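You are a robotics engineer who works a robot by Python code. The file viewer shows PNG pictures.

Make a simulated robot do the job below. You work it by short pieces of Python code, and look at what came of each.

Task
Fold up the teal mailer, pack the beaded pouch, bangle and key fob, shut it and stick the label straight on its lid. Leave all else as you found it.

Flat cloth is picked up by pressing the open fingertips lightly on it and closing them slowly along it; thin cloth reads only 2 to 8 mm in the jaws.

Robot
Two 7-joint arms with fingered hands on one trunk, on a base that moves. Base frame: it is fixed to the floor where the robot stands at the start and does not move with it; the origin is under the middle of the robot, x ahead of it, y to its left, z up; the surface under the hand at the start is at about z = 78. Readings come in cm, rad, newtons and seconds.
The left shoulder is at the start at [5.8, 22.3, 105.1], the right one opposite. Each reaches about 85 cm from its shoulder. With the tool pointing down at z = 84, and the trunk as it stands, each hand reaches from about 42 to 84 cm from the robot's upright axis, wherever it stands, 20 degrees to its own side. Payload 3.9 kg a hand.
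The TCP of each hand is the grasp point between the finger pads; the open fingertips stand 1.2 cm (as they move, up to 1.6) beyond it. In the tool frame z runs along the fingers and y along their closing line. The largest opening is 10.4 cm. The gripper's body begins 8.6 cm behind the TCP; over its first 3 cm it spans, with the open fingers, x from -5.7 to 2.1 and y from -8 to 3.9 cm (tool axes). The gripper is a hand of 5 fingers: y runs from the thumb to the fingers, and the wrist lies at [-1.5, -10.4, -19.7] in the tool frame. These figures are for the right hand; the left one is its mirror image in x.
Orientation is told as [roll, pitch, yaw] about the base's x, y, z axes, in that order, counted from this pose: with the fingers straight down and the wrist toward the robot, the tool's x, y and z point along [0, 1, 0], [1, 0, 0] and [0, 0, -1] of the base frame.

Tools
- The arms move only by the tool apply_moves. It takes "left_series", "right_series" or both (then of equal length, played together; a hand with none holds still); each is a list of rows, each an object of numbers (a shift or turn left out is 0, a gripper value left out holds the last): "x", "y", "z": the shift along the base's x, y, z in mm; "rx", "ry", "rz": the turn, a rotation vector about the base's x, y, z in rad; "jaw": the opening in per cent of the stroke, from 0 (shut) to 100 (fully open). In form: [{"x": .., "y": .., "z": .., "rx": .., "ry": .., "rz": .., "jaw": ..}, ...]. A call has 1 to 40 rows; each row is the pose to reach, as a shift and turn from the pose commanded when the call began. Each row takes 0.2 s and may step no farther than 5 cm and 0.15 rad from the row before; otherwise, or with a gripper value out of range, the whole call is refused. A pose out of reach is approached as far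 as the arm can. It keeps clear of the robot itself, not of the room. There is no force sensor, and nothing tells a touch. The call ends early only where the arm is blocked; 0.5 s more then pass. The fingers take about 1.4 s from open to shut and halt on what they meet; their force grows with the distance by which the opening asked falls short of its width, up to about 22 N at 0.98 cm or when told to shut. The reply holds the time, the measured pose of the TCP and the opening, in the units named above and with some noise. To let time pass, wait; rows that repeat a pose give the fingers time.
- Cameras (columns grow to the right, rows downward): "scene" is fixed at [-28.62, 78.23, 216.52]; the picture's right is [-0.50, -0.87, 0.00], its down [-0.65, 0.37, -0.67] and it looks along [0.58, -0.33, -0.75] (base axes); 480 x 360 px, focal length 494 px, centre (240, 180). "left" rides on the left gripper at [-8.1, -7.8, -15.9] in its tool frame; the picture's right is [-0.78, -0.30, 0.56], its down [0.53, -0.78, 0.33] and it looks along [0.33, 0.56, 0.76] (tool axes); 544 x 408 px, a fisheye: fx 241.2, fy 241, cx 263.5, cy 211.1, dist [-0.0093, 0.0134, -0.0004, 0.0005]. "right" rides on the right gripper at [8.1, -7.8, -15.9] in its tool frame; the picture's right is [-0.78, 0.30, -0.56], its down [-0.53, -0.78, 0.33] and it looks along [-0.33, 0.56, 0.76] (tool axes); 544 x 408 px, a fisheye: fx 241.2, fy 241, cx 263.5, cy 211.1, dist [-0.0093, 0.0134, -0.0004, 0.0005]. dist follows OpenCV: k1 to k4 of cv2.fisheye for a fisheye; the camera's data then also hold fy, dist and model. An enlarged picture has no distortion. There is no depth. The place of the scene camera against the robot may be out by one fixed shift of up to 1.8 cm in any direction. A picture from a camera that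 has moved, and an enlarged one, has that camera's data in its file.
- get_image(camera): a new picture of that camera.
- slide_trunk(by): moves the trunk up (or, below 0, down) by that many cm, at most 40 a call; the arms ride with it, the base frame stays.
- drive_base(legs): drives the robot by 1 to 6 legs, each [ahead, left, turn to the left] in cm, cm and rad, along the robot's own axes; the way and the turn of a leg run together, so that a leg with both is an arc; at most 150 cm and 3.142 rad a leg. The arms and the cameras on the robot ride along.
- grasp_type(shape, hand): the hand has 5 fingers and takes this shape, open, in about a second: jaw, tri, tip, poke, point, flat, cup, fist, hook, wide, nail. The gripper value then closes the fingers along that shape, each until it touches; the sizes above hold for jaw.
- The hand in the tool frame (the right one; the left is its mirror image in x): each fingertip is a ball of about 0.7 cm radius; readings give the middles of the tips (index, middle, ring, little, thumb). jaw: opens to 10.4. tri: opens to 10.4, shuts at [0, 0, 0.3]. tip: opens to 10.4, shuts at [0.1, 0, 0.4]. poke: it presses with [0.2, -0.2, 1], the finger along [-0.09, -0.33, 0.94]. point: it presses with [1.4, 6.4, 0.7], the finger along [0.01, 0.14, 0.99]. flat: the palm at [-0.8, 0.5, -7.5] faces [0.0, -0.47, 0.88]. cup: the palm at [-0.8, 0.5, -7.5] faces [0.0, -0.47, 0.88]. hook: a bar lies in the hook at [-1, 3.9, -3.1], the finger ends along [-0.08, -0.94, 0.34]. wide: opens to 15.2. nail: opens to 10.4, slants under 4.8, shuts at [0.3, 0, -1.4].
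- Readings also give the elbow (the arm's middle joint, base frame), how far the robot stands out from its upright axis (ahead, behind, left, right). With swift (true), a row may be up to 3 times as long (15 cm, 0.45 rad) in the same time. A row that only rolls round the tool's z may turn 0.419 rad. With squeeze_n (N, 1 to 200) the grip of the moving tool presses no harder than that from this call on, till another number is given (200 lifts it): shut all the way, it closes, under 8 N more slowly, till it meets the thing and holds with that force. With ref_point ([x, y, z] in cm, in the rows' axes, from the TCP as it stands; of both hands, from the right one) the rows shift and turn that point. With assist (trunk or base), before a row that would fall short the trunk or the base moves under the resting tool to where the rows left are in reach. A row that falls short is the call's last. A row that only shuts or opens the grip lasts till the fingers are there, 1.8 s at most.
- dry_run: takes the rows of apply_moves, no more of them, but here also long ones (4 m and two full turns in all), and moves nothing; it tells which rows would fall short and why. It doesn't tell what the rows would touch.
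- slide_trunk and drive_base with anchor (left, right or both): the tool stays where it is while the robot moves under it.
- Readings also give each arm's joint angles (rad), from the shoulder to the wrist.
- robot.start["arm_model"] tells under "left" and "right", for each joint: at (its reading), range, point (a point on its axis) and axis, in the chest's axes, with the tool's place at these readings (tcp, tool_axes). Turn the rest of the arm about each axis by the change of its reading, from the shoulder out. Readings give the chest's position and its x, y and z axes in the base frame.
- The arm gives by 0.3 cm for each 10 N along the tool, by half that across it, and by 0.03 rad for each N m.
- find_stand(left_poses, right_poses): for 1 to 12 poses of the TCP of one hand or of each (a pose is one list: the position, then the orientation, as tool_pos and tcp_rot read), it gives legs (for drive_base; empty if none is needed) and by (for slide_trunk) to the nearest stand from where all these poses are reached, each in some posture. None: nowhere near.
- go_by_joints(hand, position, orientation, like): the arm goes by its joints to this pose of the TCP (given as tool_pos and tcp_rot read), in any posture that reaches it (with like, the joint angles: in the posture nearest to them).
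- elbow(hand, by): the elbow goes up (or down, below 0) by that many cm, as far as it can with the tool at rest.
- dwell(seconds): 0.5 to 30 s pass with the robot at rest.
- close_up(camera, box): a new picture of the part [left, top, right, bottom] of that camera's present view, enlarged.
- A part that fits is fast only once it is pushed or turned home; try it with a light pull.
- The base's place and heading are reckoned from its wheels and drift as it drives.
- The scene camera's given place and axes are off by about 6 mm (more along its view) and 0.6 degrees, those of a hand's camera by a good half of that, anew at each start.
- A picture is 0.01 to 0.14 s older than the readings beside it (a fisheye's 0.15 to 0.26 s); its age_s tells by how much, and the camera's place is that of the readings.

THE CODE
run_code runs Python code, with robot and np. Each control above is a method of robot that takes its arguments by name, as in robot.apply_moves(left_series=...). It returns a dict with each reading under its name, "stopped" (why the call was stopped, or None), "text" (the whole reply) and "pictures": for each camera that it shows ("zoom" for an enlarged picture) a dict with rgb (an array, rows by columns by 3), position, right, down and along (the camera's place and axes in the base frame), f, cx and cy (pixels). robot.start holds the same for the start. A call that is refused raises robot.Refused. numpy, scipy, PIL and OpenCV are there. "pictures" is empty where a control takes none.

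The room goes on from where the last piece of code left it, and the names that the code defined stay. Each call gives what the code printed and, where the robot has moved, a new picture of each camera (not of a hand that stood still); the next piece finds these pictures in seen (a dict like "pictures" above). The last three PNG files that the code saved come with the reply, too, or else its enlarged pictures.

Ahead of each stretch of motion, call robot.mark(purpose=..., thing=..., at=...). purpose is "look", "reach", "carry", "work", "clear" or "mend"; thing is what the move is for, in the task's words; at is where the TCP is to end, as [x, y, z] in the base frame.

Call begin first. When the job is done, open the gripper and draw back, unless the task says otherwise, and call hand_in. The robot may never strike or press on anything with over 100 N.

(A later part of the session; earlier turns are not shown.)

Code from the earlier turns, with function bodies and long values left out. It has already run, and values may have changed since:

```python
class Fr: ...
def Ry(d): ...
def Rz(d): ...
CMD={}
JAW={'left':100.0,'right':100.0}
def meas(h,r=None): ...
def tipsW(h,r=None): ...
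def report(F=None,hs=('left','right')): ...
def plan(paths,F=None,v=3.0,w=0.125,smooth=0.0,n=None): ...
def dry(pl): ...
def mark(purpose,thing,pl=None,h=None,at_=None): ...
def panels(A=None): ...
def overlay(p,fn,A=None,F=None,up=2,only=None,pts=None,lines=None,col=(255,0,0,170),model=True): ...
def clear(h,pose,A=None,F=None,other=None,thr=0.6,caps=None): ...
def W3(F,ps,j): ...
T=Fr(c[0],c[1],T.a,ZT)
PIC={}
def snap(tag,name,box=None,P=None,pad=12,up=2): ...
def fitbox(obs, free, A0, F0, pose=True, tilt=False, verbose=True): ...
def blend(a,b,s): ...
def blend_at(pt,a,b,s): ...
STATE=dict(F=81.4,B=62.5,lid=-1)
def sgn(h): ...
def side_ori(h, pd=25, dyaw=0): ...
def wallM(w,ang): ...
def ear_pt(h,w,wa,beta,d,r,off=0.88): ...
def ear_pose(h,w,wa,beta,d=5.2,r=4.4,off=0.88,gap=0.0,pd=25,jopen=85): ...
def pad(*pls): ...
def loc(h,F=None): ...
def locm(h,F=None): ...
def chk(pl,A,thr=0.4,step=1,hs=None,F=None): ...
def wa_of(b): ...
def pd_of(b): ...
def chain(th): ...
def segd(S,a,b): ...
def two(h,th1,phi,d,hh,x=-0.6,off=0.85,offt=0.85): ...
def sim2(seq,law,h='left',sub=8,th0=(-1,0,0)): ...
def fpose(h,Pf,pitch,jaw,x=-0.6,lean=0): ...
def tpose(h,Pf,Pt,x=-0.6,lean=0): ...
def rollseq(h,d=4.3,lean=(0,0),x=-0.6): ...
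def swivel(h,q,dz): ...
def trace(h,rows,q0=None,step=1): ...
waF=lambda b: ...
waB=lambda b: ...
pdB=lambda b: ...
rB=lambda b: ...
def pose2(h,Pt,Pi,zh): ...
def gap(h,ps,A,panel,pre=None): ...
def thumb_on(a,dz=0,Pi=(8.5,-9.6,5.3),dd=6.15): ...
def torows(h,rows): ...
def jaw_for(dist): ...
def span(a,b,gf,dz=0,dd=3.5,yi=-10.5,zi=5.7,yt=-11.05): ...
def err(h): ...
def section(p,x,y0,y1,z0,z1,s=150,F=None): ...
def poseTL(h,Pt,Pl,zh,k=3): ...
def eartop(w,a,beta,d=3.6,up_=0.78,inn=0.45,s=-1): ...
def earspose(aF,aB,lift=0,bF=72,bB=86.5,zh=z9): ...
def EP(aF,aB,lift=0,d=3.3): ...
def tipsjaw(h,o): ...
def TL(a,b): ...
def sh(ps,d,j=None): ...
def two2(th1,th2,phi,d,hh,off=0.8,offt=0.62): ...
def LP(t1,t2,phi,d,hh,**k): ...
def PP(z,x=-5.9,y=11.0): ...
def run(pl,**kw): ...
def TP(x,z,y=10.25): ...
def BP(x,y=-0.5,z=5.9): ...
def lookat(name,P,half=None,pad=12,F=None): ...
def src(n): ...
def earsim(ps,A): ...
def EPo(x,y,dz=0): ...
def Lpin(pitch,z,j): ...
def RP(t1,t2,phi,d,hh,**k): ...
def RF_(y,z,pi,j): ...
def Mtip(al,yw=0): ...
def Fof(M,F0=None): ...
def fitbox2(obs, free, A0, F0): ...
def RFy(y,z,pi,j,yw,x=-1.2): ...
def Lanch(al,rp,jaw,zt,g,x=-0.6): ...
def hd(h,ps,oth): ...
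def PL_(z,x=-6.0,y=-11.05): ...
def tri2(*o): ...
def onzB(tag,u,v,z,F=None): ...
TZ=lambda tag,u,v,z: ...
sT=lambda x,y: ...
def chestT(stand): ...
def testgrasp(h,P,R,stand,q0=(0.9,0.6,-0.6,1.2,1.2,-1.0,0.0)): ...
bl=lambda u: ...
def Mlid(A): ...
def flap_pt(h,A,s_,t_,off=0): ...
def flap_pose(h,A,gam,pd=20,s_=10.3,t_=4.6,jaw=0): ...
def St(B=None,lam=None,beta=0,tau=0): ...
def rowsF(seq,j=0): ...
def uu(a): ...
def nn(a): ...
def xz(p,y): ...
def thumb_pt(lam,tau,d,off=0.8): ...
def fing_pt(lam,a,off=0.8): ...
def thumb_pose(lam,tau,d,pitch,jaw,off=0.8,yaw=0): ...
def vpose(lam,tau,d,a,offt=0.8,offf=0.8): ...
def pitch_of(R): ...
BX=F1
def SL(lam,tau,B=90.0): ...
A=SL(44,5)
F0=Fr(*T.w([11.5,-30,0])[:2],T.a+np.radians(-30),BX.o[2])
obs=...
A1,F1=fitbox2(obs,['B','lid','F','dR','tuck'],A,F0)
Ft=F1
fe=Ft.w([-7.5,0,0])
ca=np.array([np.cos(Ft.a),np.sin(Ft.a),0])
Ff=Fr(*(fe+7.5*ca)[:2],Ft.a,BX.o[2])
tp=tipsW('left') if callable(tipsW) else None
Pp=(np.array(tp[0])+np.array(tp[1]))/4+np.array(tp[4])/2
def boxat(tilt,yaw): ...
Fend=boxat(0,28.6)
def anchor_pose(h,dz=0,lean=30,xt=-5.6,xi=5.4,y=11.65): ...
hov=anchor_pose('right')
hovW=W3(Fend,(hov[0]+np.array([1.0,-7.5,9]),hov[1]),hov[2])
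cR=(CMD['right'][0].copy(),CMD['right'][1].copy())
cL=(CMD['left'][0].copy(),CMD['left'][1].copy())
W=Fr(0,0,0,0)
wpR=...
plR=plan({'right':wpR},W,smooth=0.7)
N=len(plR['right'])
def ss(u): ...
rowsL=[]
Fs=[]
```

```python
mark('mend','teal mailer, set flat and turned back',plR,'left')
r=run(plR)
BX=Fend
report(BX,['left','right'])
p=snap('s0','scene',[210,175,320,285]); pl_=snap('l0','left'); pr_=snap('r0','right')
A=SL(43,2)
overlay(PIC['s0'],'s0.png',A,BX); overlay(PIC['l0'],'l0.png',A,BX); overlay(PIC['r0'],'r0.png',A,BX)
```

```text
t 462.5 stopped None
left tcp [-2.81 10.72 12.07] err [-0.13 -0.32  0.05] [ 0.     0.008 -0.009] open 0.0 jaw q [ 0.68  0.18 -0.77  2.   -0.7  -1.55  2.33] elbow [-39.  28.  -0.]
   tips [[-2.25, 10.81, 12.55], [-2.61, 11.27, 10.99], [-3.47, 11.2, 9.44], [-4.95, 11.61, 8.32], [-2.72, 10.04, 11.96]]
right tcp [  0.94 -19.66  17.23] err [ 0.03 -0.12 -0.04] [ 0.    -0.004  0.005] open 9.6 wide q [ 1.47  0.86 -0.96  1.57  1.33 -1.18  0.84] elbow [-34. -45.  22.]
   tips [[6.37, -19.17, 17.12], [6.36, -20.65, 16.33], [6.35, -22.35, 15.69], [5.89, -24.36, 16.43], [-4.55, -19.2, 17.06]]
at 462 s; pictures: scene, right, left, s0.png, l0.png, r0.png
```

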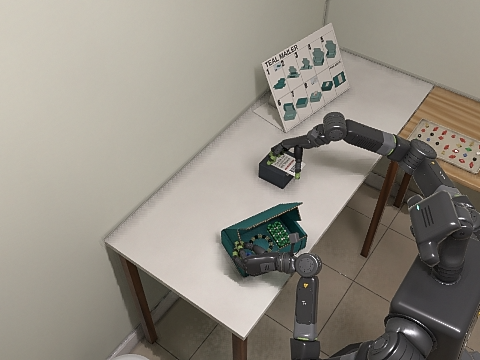

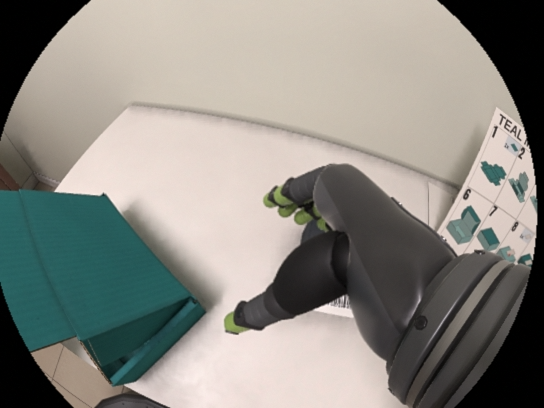

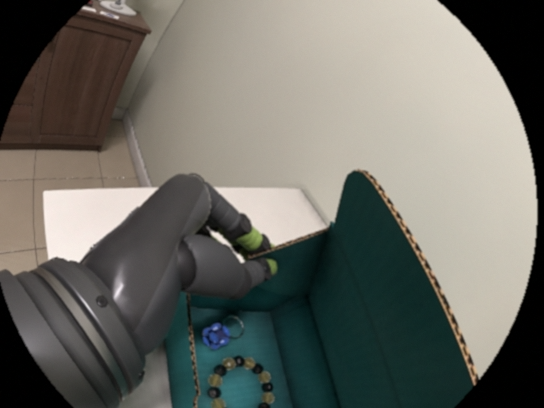

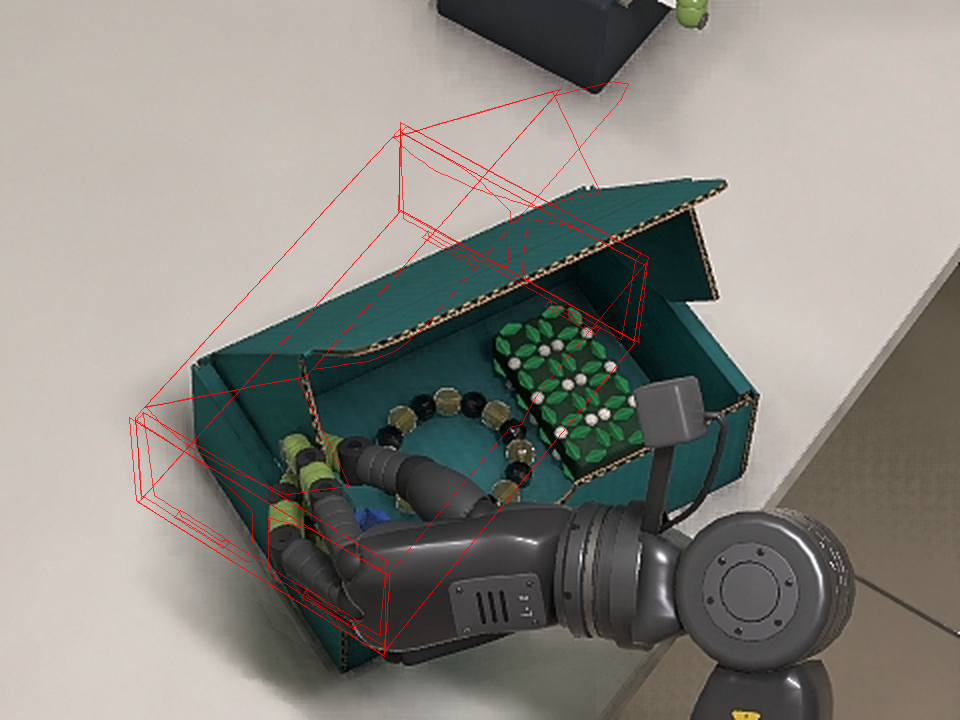

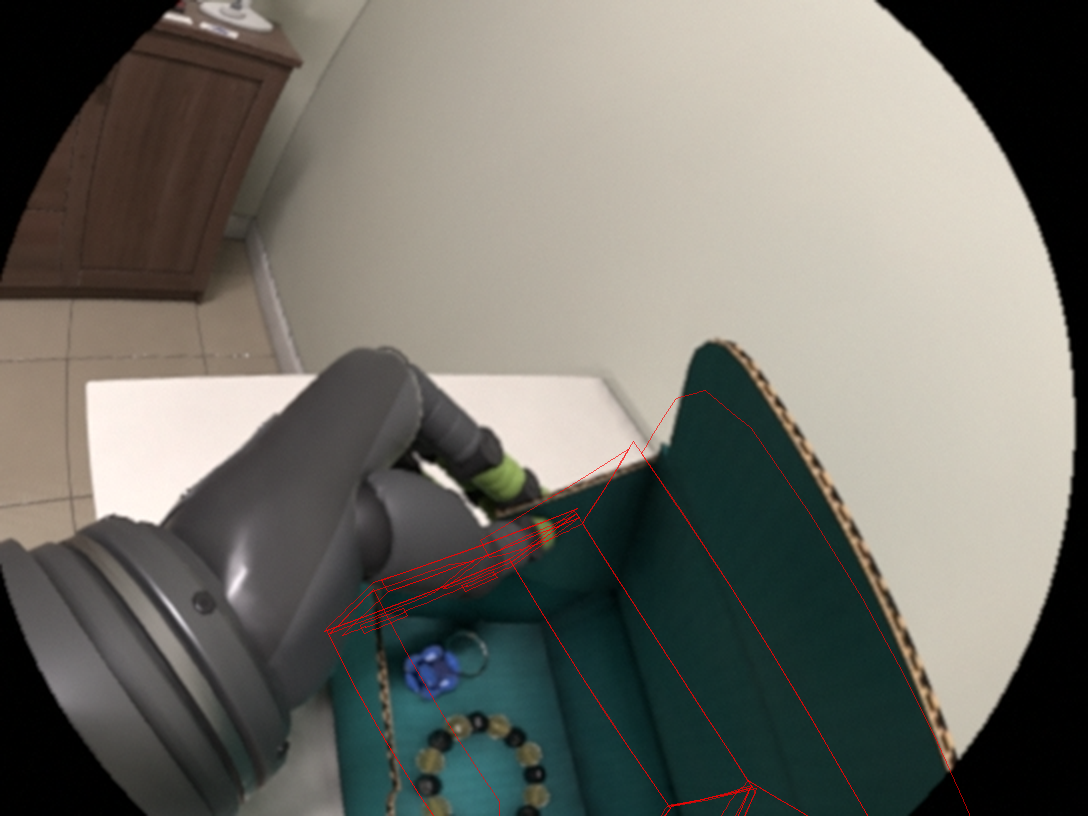

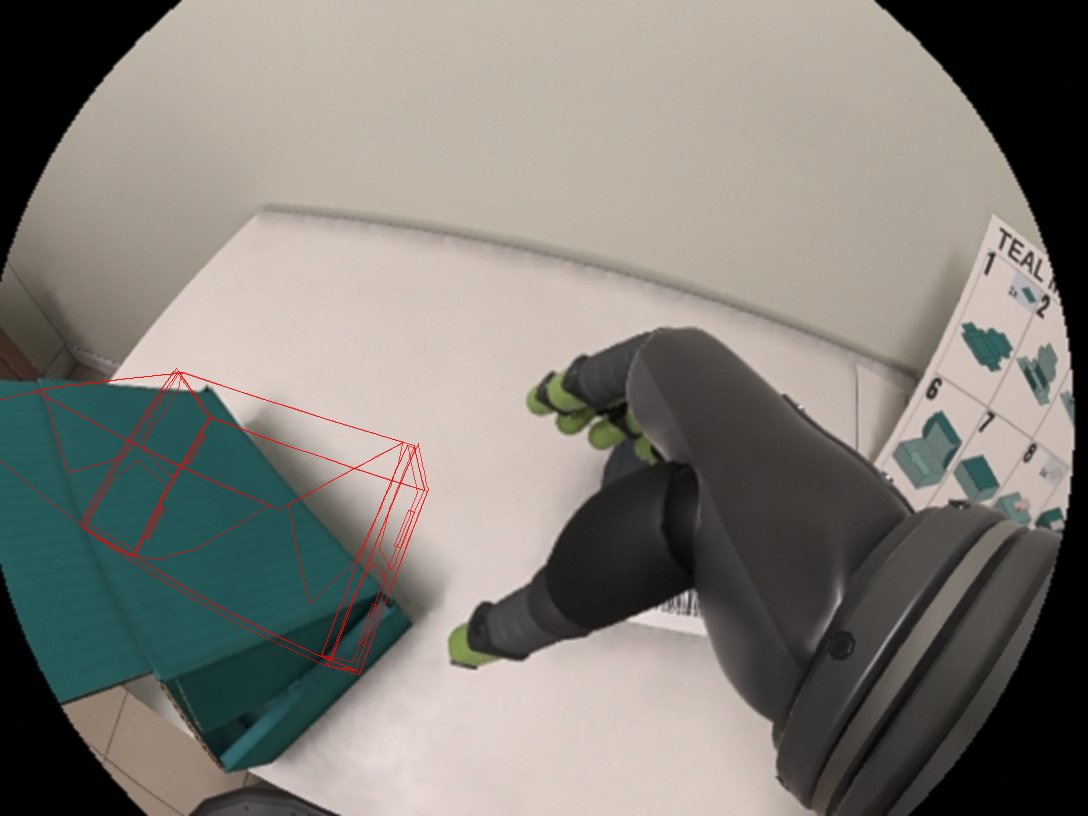

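```python
p=snap('s0','scene',[220,195,320,285])
p=snap('r1','right',[0,170,230,400])
p=snap('l1','left',[140,200,380,408])
```

```text
at 462 s; pictures: s0.png, r1.png, l1.png
```

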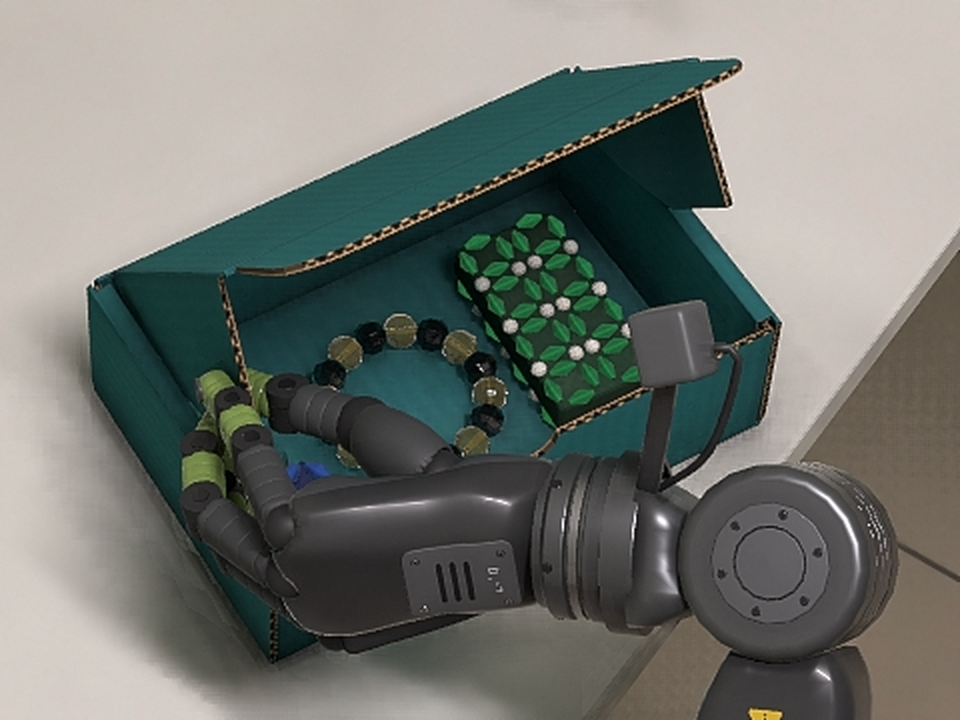

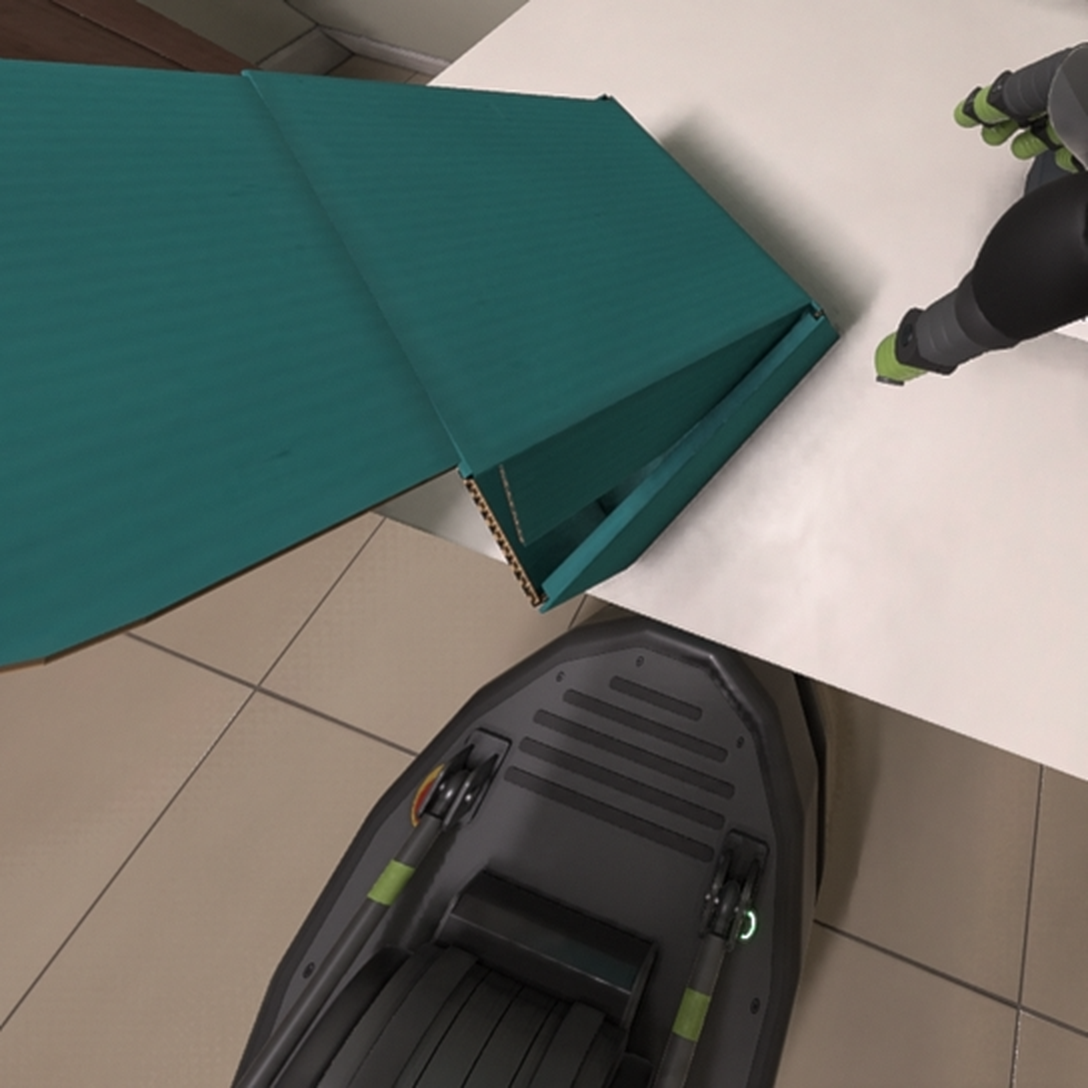

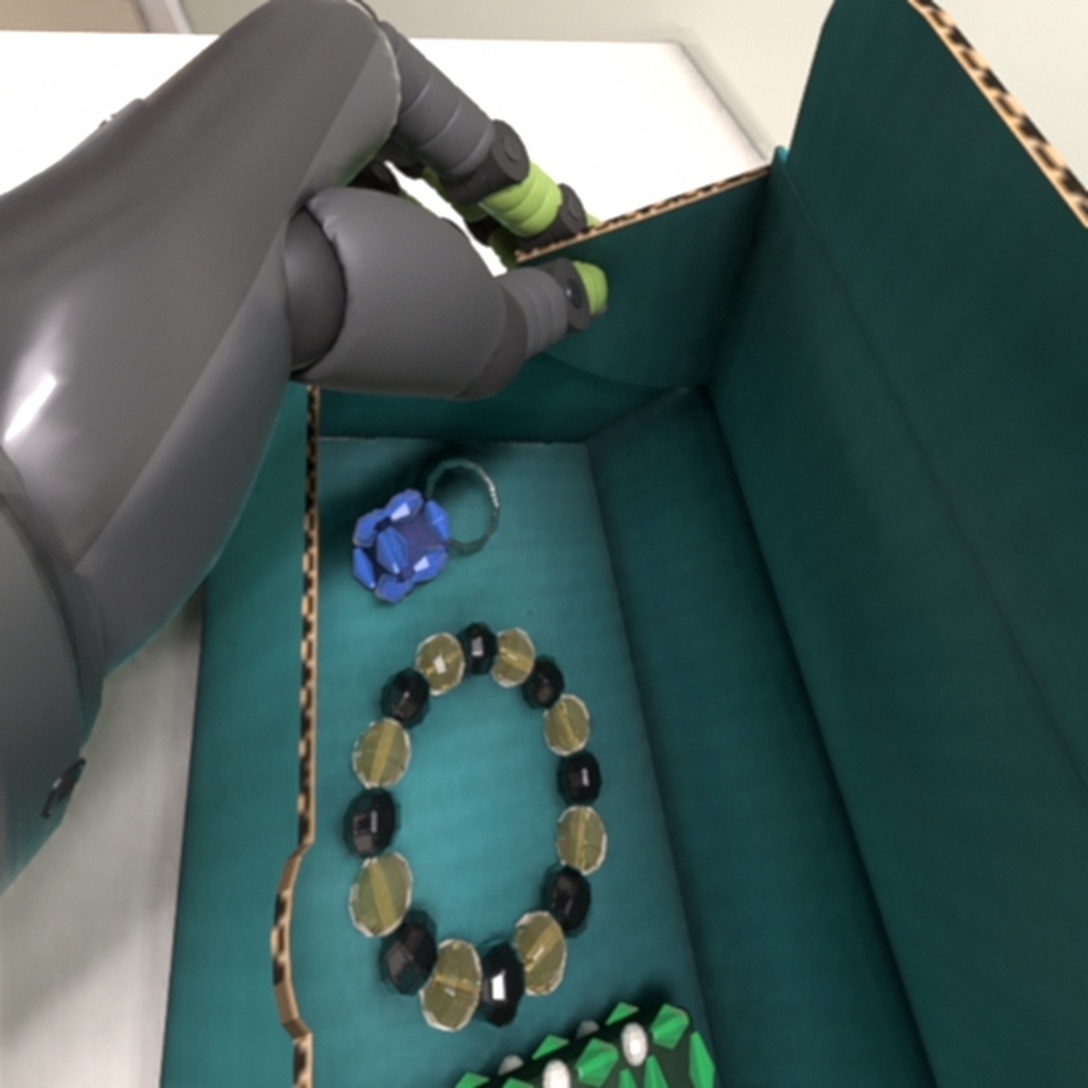

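```python
A=SL(41,0)
obs=[('s0','oL',1,93,385),('s0','oL',2,89,289),('s0','oL',0,272,662),('s0','oR',3,781,321),('s0','oR',0,762,421),('s0','F',6,776,326),('s0','lid',2,219,273),('s0','B',3,571,68),('s0','dR',5,729,206),('s0','lid',1,115,272),
     ('r1','lid',2,243,72),('r1','lid',3,464,476),('r1','oR',3,545,611),('r1','oR',0,637,562),('r1','oR',1,840,335),('r1','oR',2,829,316),('r1','dR',5,524,543),('r1','B',2,606,97),
     ('l1','lid',2,781,150),('l1','dL',5,518,257),('l1','F',4,278,942),('l1','lid',1,708,388)]
A1,F1=fitbox2(obs,['B','lid','F','dR','dL'],A,Ff)
print('lam',A1['B']+A1['lid']-90)
overlay(PIC['s0'],'s0.png',A1,F1); overlay(PIC['r1'],'r1.png',A1,F1); overlay(PIC['l1'],'l1.png',A1,F1)
report(F1,['left','right'])
print(T.l(F1.w(panels(A1)['base'])).round(1))
print(clear('left',(*meas('left'),0),A1,F1,thr=1.0))
```

```text
s0 oL 1 0.25;  s0 oL 2 0.41;  s0 oL 0 0.24;  s0 oR 3 0.04;  s0 oR 0 0.1;  s0 F 6 0.07;  s0 lid 2 0.17;  s0 B 3 0.05;  s0 dR 5 0.12;  s0 lid 1 0.09;  r1 lid 2 0.1;  r1 lid 3 0.24;  r1 oR 3 0.18;  r1 oR 0 0.18;  r1 oR 1 0.19;  r1 oR 2 0.32;  r1 dR 5 0.09;  r1 B 2 0.19;  l1 lid 2 0.1;  l1 dL 5 0.11;  l1 F 4 0.07;  l1 lid 1 0.25;
pose in T [ 13.44 -29.83  -0.11] -25.0 tilt [ 0.  -0.4] {'B': np.float64(89.8), 'lid': np.float64(39.4), 'F': np.float64(89.1), 'dR': np.float64(89.2), 'dL': np.float64(88.6)}
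lam 39.12746703705892
t 462.5 stopped None
left tcp [-2.94 10.82 12.13] err [ 0.02 -0.35  0.05] [-0.003  0.008 -0.009] open 0.0 jaw q [ 0.68  0.18 -0.77  2.   -0.7  -1.55  2.33] elbow [-43.  11.  -0.]
   tips [[-2.47, 11.14, 12.6], [-3.0, 11.4, 11.05], [-3.75, 10.98, 9.51], [-5.27, 10.73, 8.4], [-2.56, 10.24, 12.02]]
right tcp [ 13.31 -15.14  17.19] err [ 0.08 -0.09 -0.04] [ 0.002 -0.004  0.005] open 9.6 wide q [ 1.47  0.86 -0.96  1.57  1.33 -1.18  0.84] elbow [ -8. -52.  22.]
   tips [[18.03, -12.41, 17.04], [18.64, -13.75, 16.25], [19.34, -15.3, 15.61], [19.77, -17.32, 16.35], [8.15, -17.04, 17.05]]
[[  1.8 -37.1  -0.1]
 [ 15.4 -43.5   0. ]
 [ 25.1 -22.5   0. ]
 [ 11.5 -16.2  -0.1]]
['eFL:f3d 0.6', 'dL:td -0.3', 'oL:f3d 0.1', 'sL:f3d 0.1', 'iL:f3d 0.2']
at 462 s; pictures: s0.png, r1.png, l1.png
```

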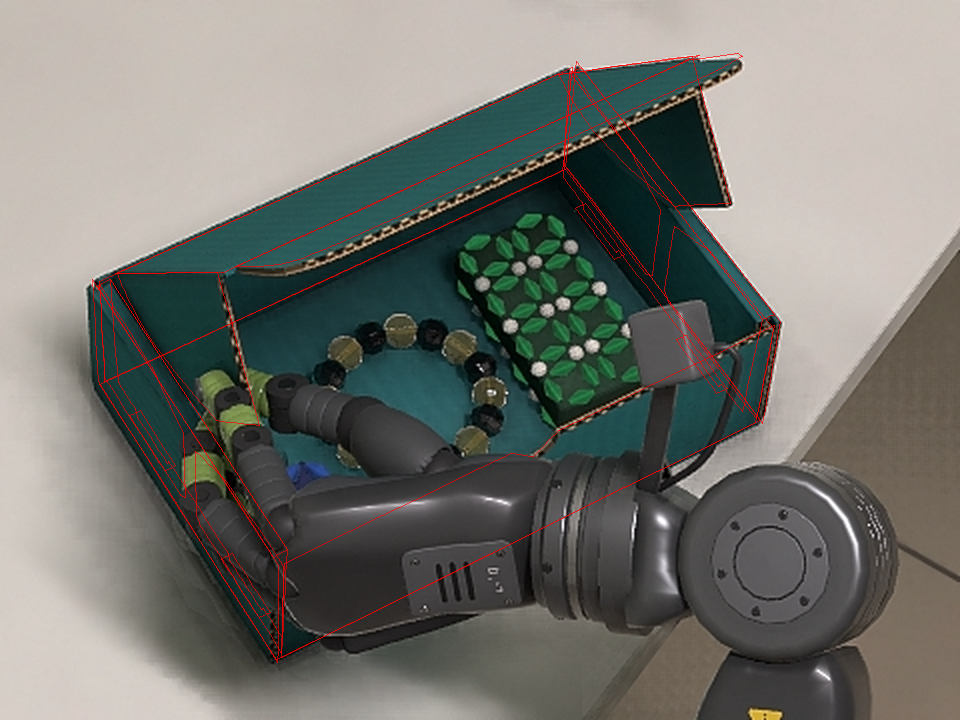

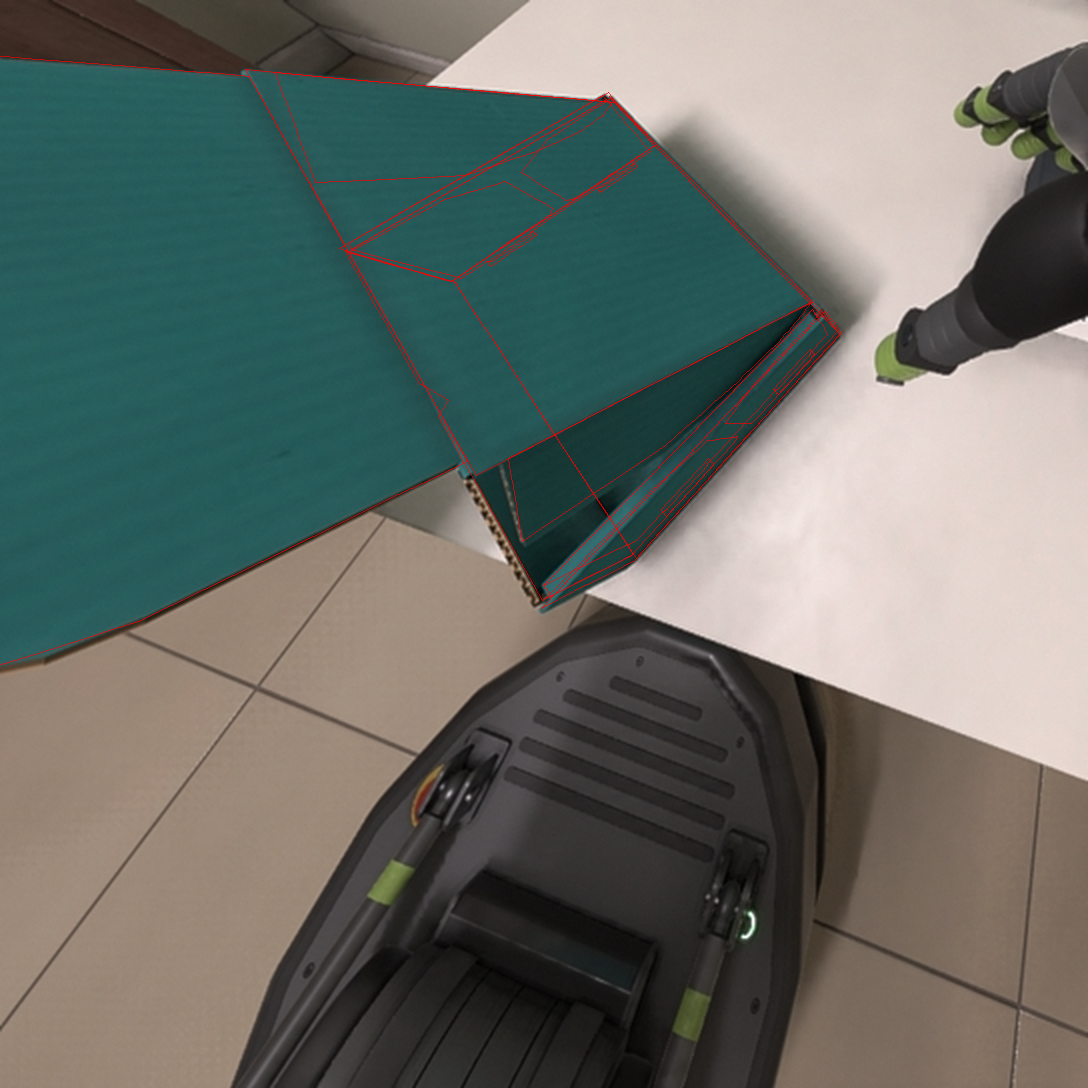

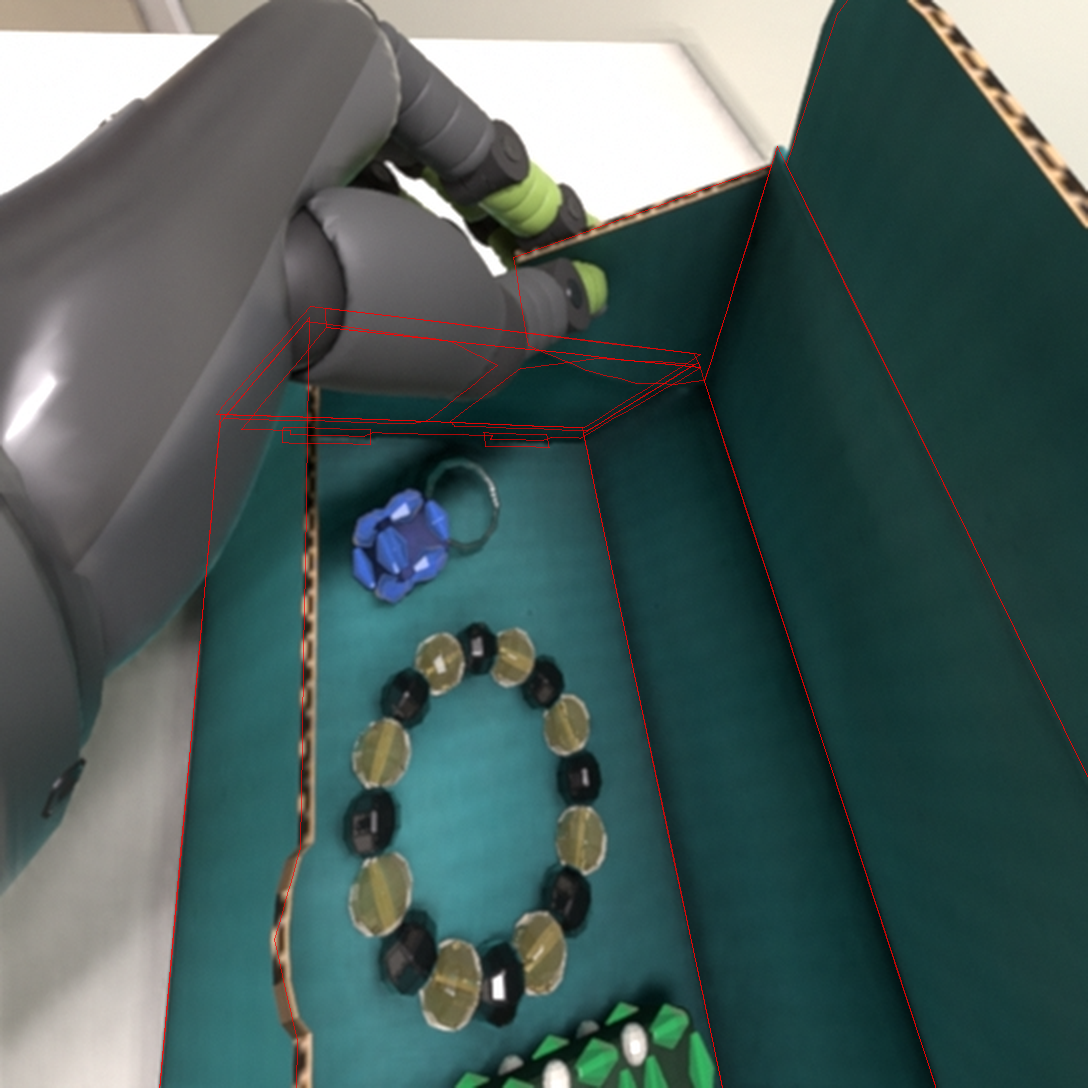

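```python
BX=Fr(F1.o[0],F1.o[1],F1.a,Ff.o[2]); STATE.update(B=90,lid=39.2,F=89)
def SL(lam,tau,B=90.0): return St(B=B,lam=lam,beta=88.6,tau=tau)
an=anchor_pose('right',0,38,-5.7,5.3,11.55)
cr=loc('right',BX)
wp=[(an[0]+[3.5,-3.5,5.0],blend(cr,an,0.72)[1],an[2],2.8),(an[0]+[0,-0.9,1.8],an[1],an[2],2.0),(an[0]+[0,-0.05,0.3],an[1],an[2],0.9),(an[0]+[0,0,-0.65],an[1],an[2],0.5)]
pl=plan({'right':wp},BX,smooth=0.4); print(len(pl['right']),an[2]); chk(pl,SL(39,0),thr=0.5)
q=trace('right',pl['right'],step=3); r_=dry(pl)
if 'every row is in reach' in r_['text']:
    mark('mend','teal mailer, held by its right wall',pl,'right')
    r=run(pl); report(BX,['left','right'])
    p=snap('s0','scene',[220,175,330,285]); pr_=snap('r0','right',[130,130,420,400])
    overlay(PIC['s0'],'s0.png',SL(39,0),BX)
```

```text
12 91.62482069190757
8 right ['dR:f0d 0.3']
9 right ['eFR:td 0.4', 'eBR:f0d 0.5', 'dR:f0d 0.1', 'oR:f0d -0.0', 'sR:f0d -0.0', 'iR:f0d 0.1']
10 right ['eFR:td -0.0', 'eBR:f0d 0.0', 'dR:f0d 0.1', 'oR:f0d -0.5', 'sR:f0d -0.5', 'iR:f0d -0.2']
11 right ['eFR:td -0.2', 'eBR:f0d -0.2', 'dR:f0d 0.1', 'oR:f0d -0.7', 'sR:f0d -0.7', 'iR:td -0.3']
0 0.0 [ 1.45  0.89 -0.97  1.66  1.28 -1.17  0.96] el [ -8. -54.  22.] wr [  6. -29.  33.] 46.0
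3 0.0 [ 1.32  1.01 -1.    2.08  0.97 -1.18  1.55] el [-10. -57.  21.] wr [ -4. -29.  29.] 36.0
6 0.0 [ 1.23  0.93 -1.05  2.24  0.69 -1.32  1.9 ] el [-10. -56.  18.] wr [-10. -26.  25.] 31.0
9 0.0 [ 1.18  0.89 -1.08  2.23  0.59 -1.33  1.95] el [-10. -54.  16.] wr [-11. -25.  23.] 31.0
11 0.0 [ 1.16  0.88 -1.07  2.23  0.57 -1.32  1.94] el [-10. -54.  16.] wr [-11. -25.  22.] 31.0
dry 12 every row is in reach
right fingertips at the last pose, as now bent (base frame): [[54.9, 14.3, 85.7], [54.9, 13.0, 84.6], [54.8, 11.4, 83.9], [54.4, 9.3, 84.3], [44.0, 14.3, 85.6]]
t 465.2 stopped None
left tcp [-3.03 10.81 12.09] err [ 0.01 -0.36  0.07] [-0.003  0.008 -0.009] open 0.0 jaw q [ 0.68  0.18 -0.77  2.   -0.7  -1.55  2.33] elbow [-43.  11.  -0.]
   tips [[-2.56, 11.13, 12.57], [-3.05, 11.32, 10.98], [-3.82, 10.97, 9.46], [-5.34, 10.72, 8.34], [-2.65, 10.23, 11.98]]
right tcp [ -0.22 -12.13   7.94] err [-0.03 -0.18  0.38] [ 0.005 -0.003  0.008] open 9.67 wide q [ 1.18  0.9  -1.09  2.23  0.59 -1.3   1.95] elbow [-10. -55.  17.]
   tips [[5.19, -11.52, 7.89], [5.2, -12.96, 6.9], [5.19, -14.55, 6.02], [4.74, -16.65, 6.46], [-5.76, -11.61, 7.93]]
at 465 s; pictures: scene, right, r0.png, s0.png
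```

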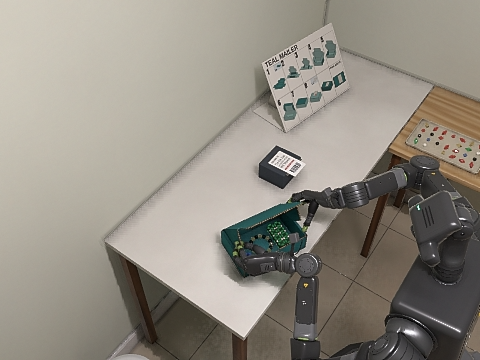

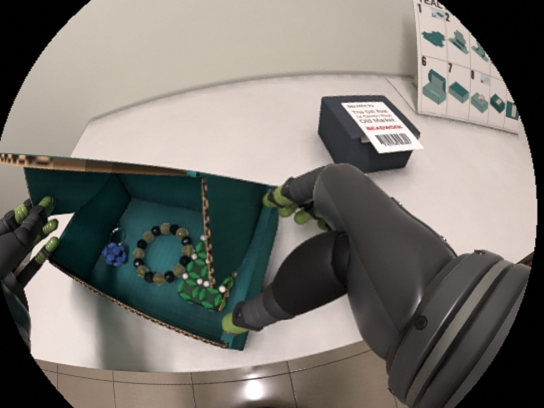

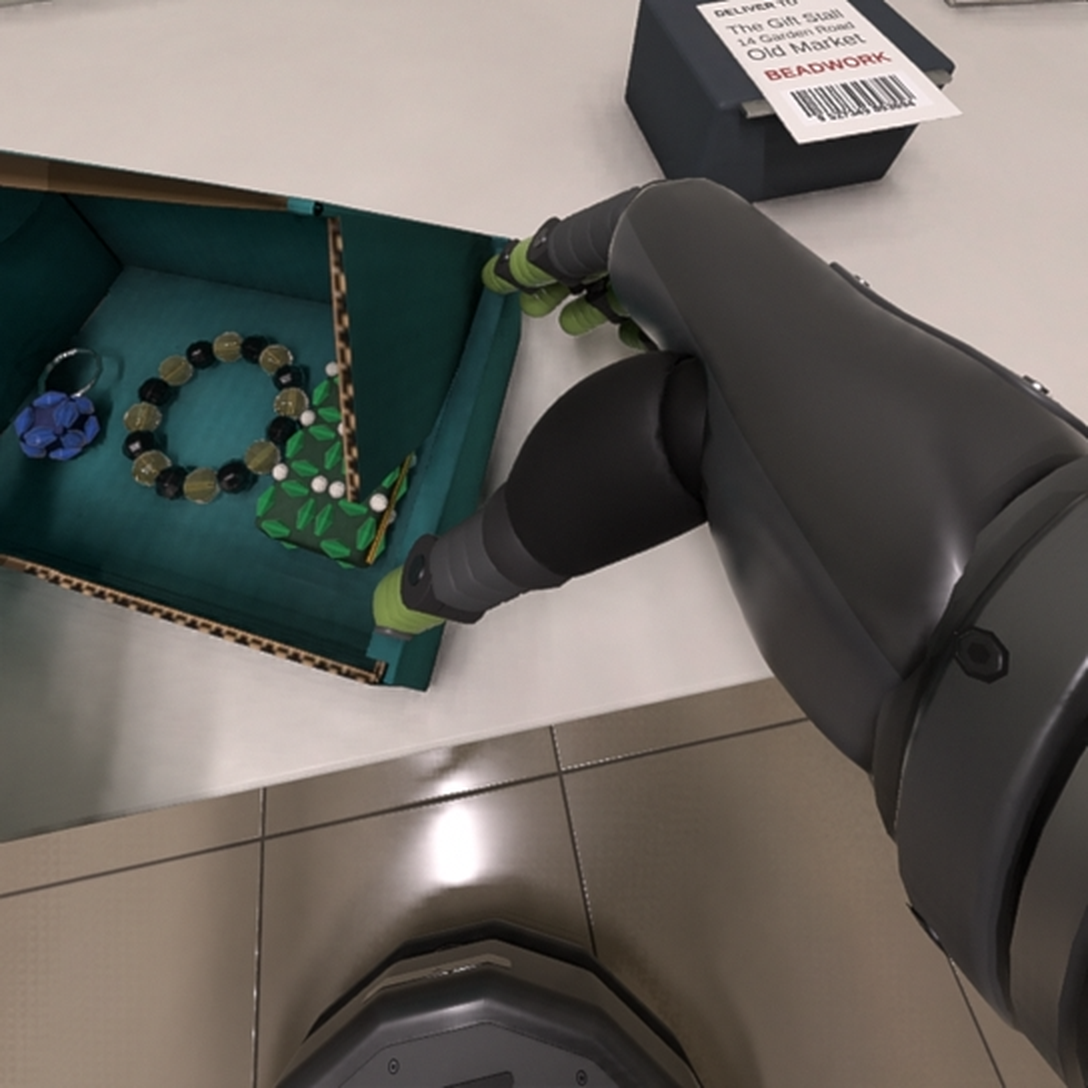

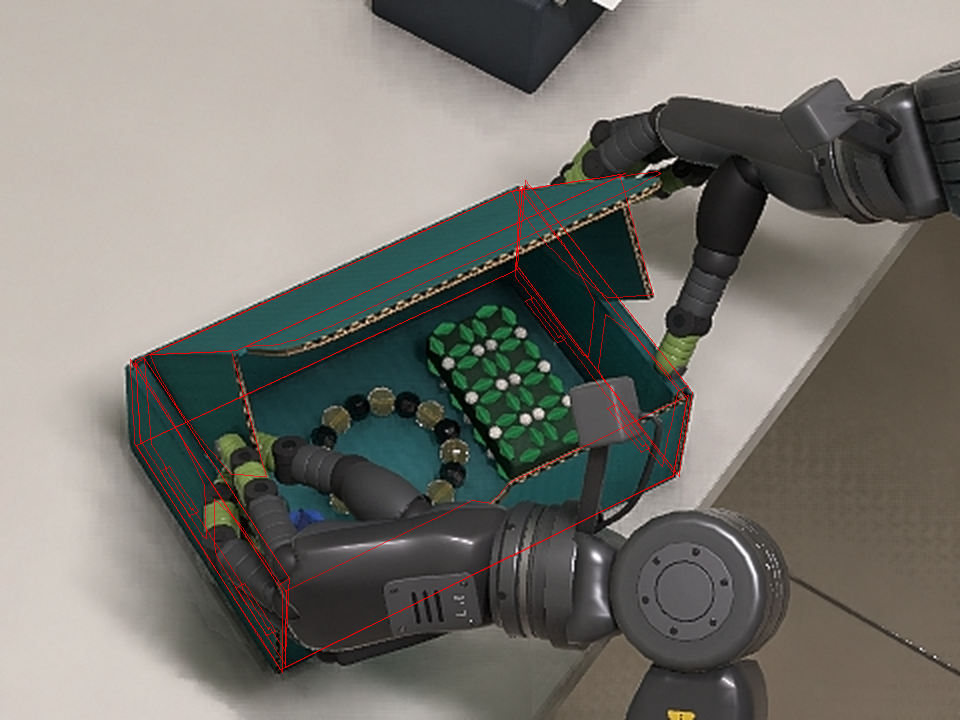

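```python
tp=tipsW('left'); Pp=(np.array(tp[0])+np.array(tp[1]))/4+np.array(tp[4])/2
cR=(CMD['right'][0].copy(),CMD['right'][1].copy()); rows=[]
for i in range(9):
    u=ss((i+1)/9); Q=Rz(26*u); rows.append((Pp+Q@(cR[0]-Pp),Q@cR[1],JAW['right']))
pl={'right':rows}; r_=dry(pl)
mark('mend','teal mailer, dragged square',pl,'right')
r=run(pl)
o=Pp+Rz(25)@(BX.o-Pp); BX=Fr(o[0],o[1],BX.a+np.radians(25),BX.o[2]); print(T.l(BX.o))
report(BX,['left','right'])
p=snap('s0','scene',[205,175,305,285]); pr_=snap('r0','right',[10,130,300,400]); pl_=snap('l0','left',[140,170,480,408])
A=SL(39,0)
overlay(PIC['s0'],'s0.png',A,BX); overlay(PIC['r0'],'r0.png',A,BX); overlay(PIC['l0'],'l0.png',A,BX)
```

```text
dry 9 every row is in reach
right fingertips at the last pose, as now bent (base frame): [[63.8, 20.1, 85.7], [64.4, 18.8, 84.6], [65.0, 17.4, 83.9], [65.6, 15.3, 84.3], [53.9, 15.3, 85.7]]
[ 18.225 -29.68   -0.073]
t 467.4 stopped None
left tcp [-2.96 10.96 12.1 ] err [-0.14 -0.3   0.08] [ 0.002  0.007 -0.004] open 0.0 jaw q [ 0.68  0.17 -0.77  2.   -0.7  -1.55  2.33] elbow [-39.  28.  -0.]
   tips [[-2.4, 11.06, 12.58], [-2.94, 11.32, 11.07], [-3.61, 11.45, 9.47], [-5.09, 11.85, 8.35], [-2.86, 10.17, 12.15]]
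right tcp [  0.08 -12.14   8.08] err [-0.12 -0.24  0.52] [ 0.007 -0.009 -0.002] open 9.61 wide q [ 1.33  0.82 -1.12  1.63  1.25 -0.85  1.01] elbow [-34. -43.  19.]
   tips [[5.2, -11.61, 7.91], [5.44, -13.0, 7.05], [5.53, -14.52, 6.19], [5.24, -16.7, 6.78], [-5.39, -11.61, 8.01]]
at 467 s; pictures: scene, right, s0.png, r0.png, l0.png
```

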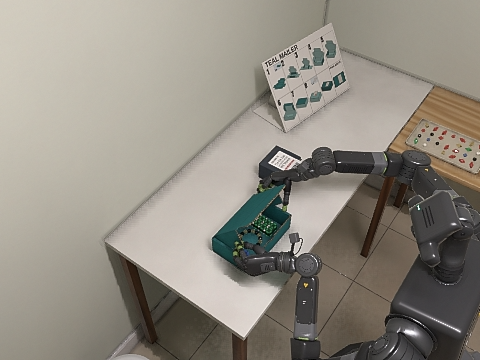

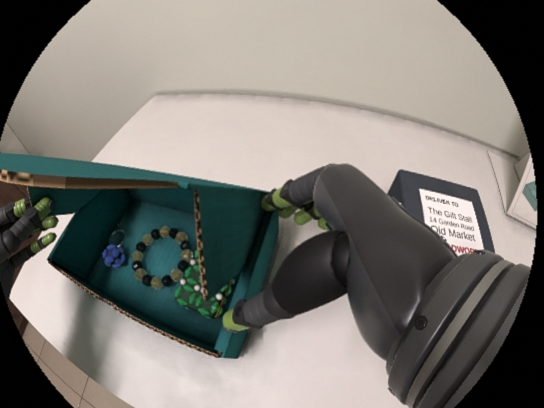

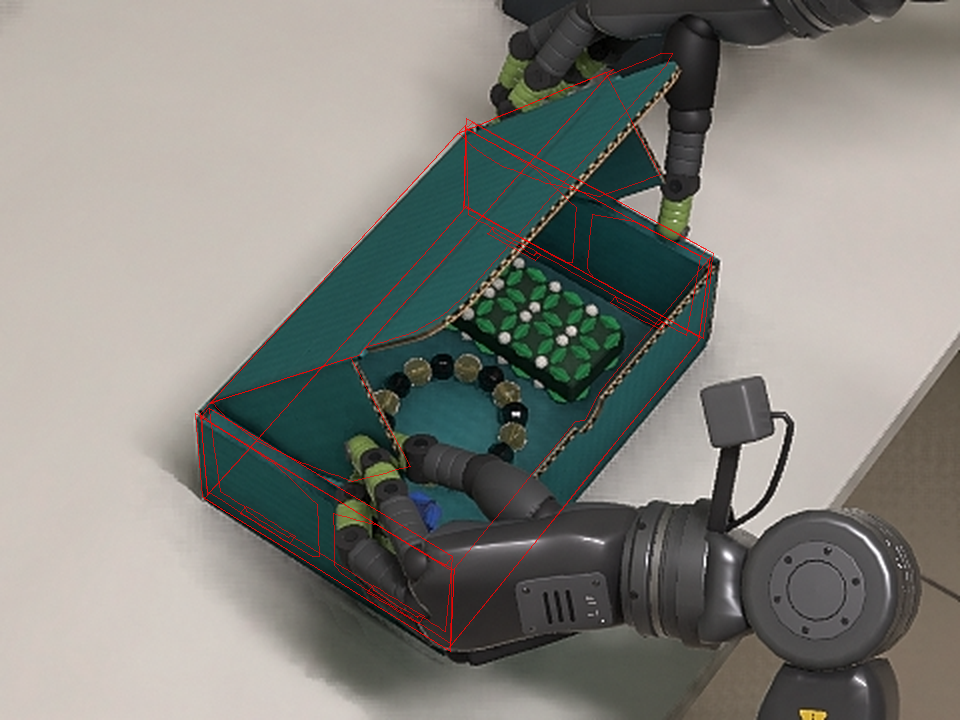

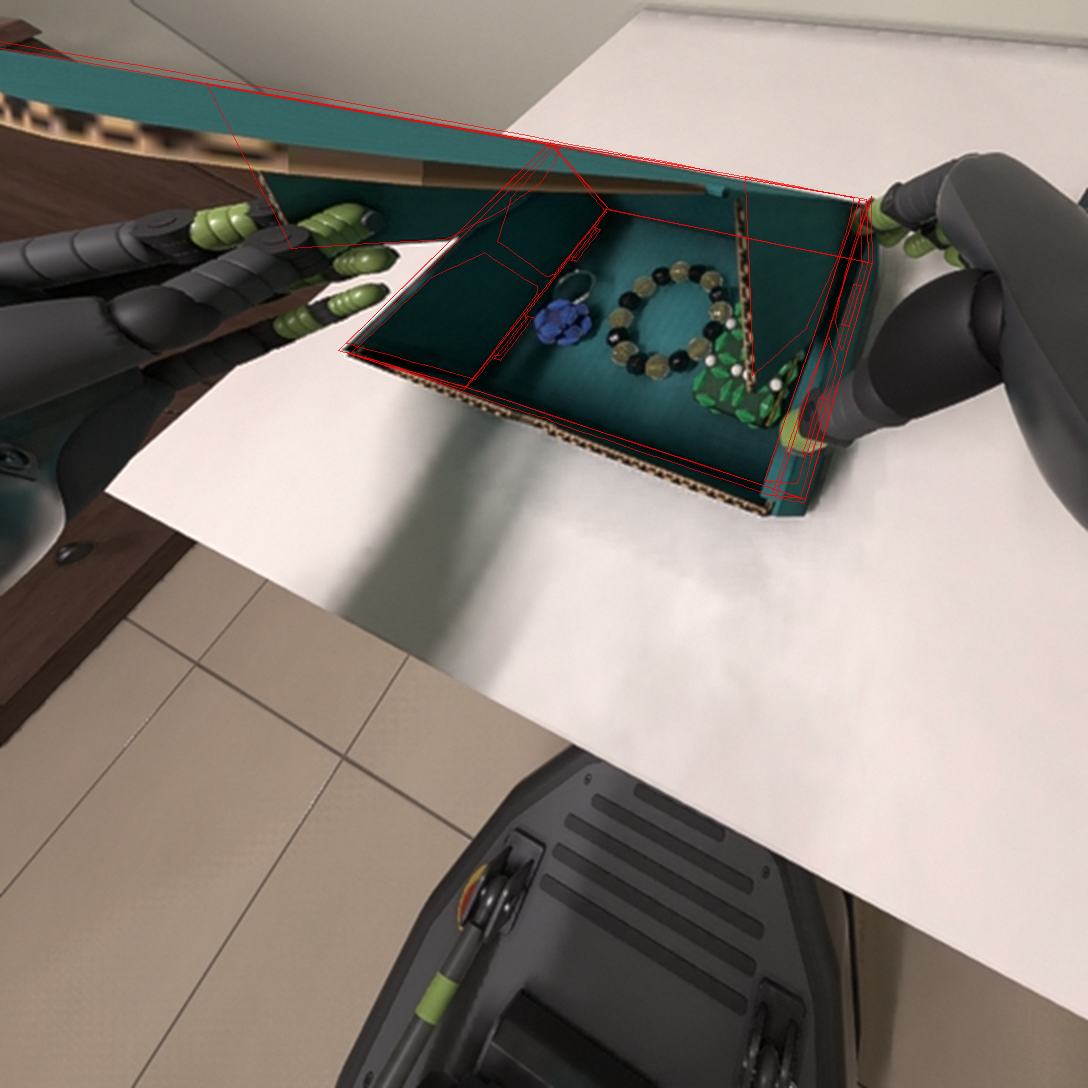

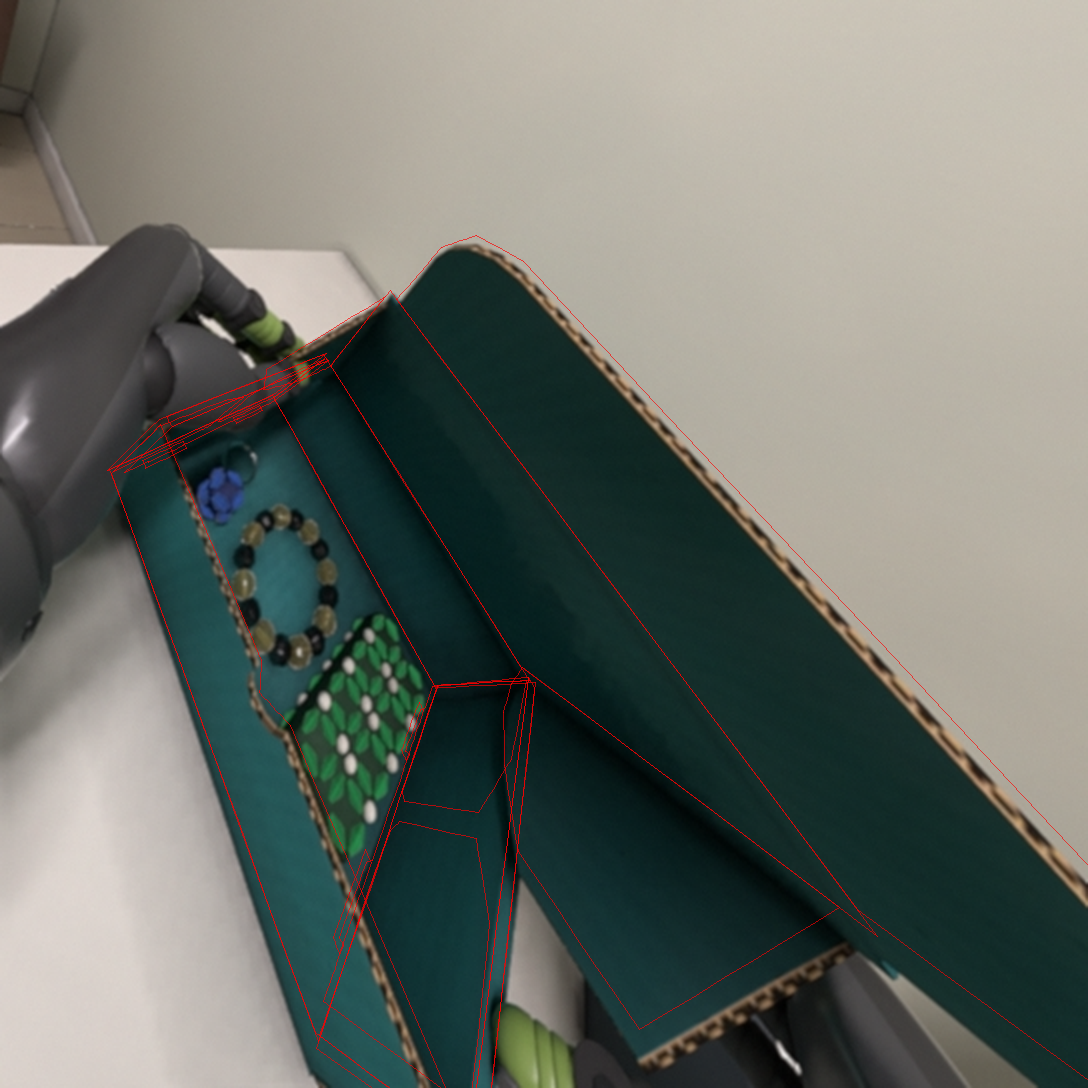

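```python
A=SL(39,0)
obs=[('s0','oL',1,202,496),('s0','oL',2,197,413),('s0','oR',3,719,260),('s0','oR',0,709,338),('s0','F',6,714,266),('s0','lid',2,355,355),('s0','B',3,466,130),('s0','dR',5,665,183),('s0','lid',1,215,402),
     ('r0','oL',3,347,355),('r0','lid',3,722,191),('r0','oR',3,777,517),('r0','oR',0,806,515),('r0','dR',5,751,390),
     ('l0','lid',2,392,293),('l0','dR',5,643,1066),('l0','lid',3,897,978),('l0','F',4,253,700),('l0','oR',0,312,1070)]
A1,F1=fitbox(obs,['B','lid','F','dR'],A,BX)
print('lam',A1['B']+A1['lid']-90, BX.l(F1.o))
BX=F1; report(BX,['left','right'])
pl_=snap('l1','left',[200,190,310,300])
```

```text
s0 oL 1 0.18;  s0 oL 2 0.1;  s0 oR 3 0.15;  s0 oR 0 0.24;  s0 F 6 0.25;  s0 lid 2 0.29;  s0 B 3 0.44;  s0 dR 5 0.21;  s0 lid 1 0.08;  r0 oL 3 0.36;  r0 lid 3 0.12;  r0 oR 3 0.33;  r0 oR 0 0.27;  r0 dR 5 0.07;  l0 lid 2 0.14;  l0 dR 5 0.16;  l0 lid 3 0.18;  l0 F 4 0.07;  l0 oR 0 0.11;
pose in T [ 18.   -29.77  -0.08] -0.8 tilt [-0. -0.] {'B': np.float64(89.9), 'lid': np.float64(39.4), 'F': np.float64(88.3), 'dR': np.float64(88.6)}
lam 39.3415486091441 [-0.222 -0.086 -0.003]
t 467.4 stopped None
left tcp [-2.89 11.   12.11] err [-0.13 -0.3   0.08] [ 0.002  0.007 -0.004] open 0.0 jaw q [ 0.68  0.17 -0.77  2.   -0.7  -1.55  2.33] elbow [-39.  28.  -0.]
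   tips [[-2.34, 11.11, 12.58], [-2.88, 11.36, 11.07], [-3.55, 11.48, 9.48], [-5.04, 11.86, 8.35], [-2.78, 10.22, 12.15]]
right tcp [  0.48 -12.04   8.09] err [-0.12 -0.24  0.52] [ 0.007 -0.009 -0.002] open 9.61 wide q [ 1.33  0.82 -1.12  1.63  1.25 -0.85  1.01] elbow [-33. -44.  19.]
   tips [[5.59, -11.45, 7.91], [5.85, -12.83, 7.05], [5.95, -14.35, 6.19], [5.7, -16.53, 6.78], [-5.01, -11.6, 8.01]]
at 467 s; pictures: l1.png
```

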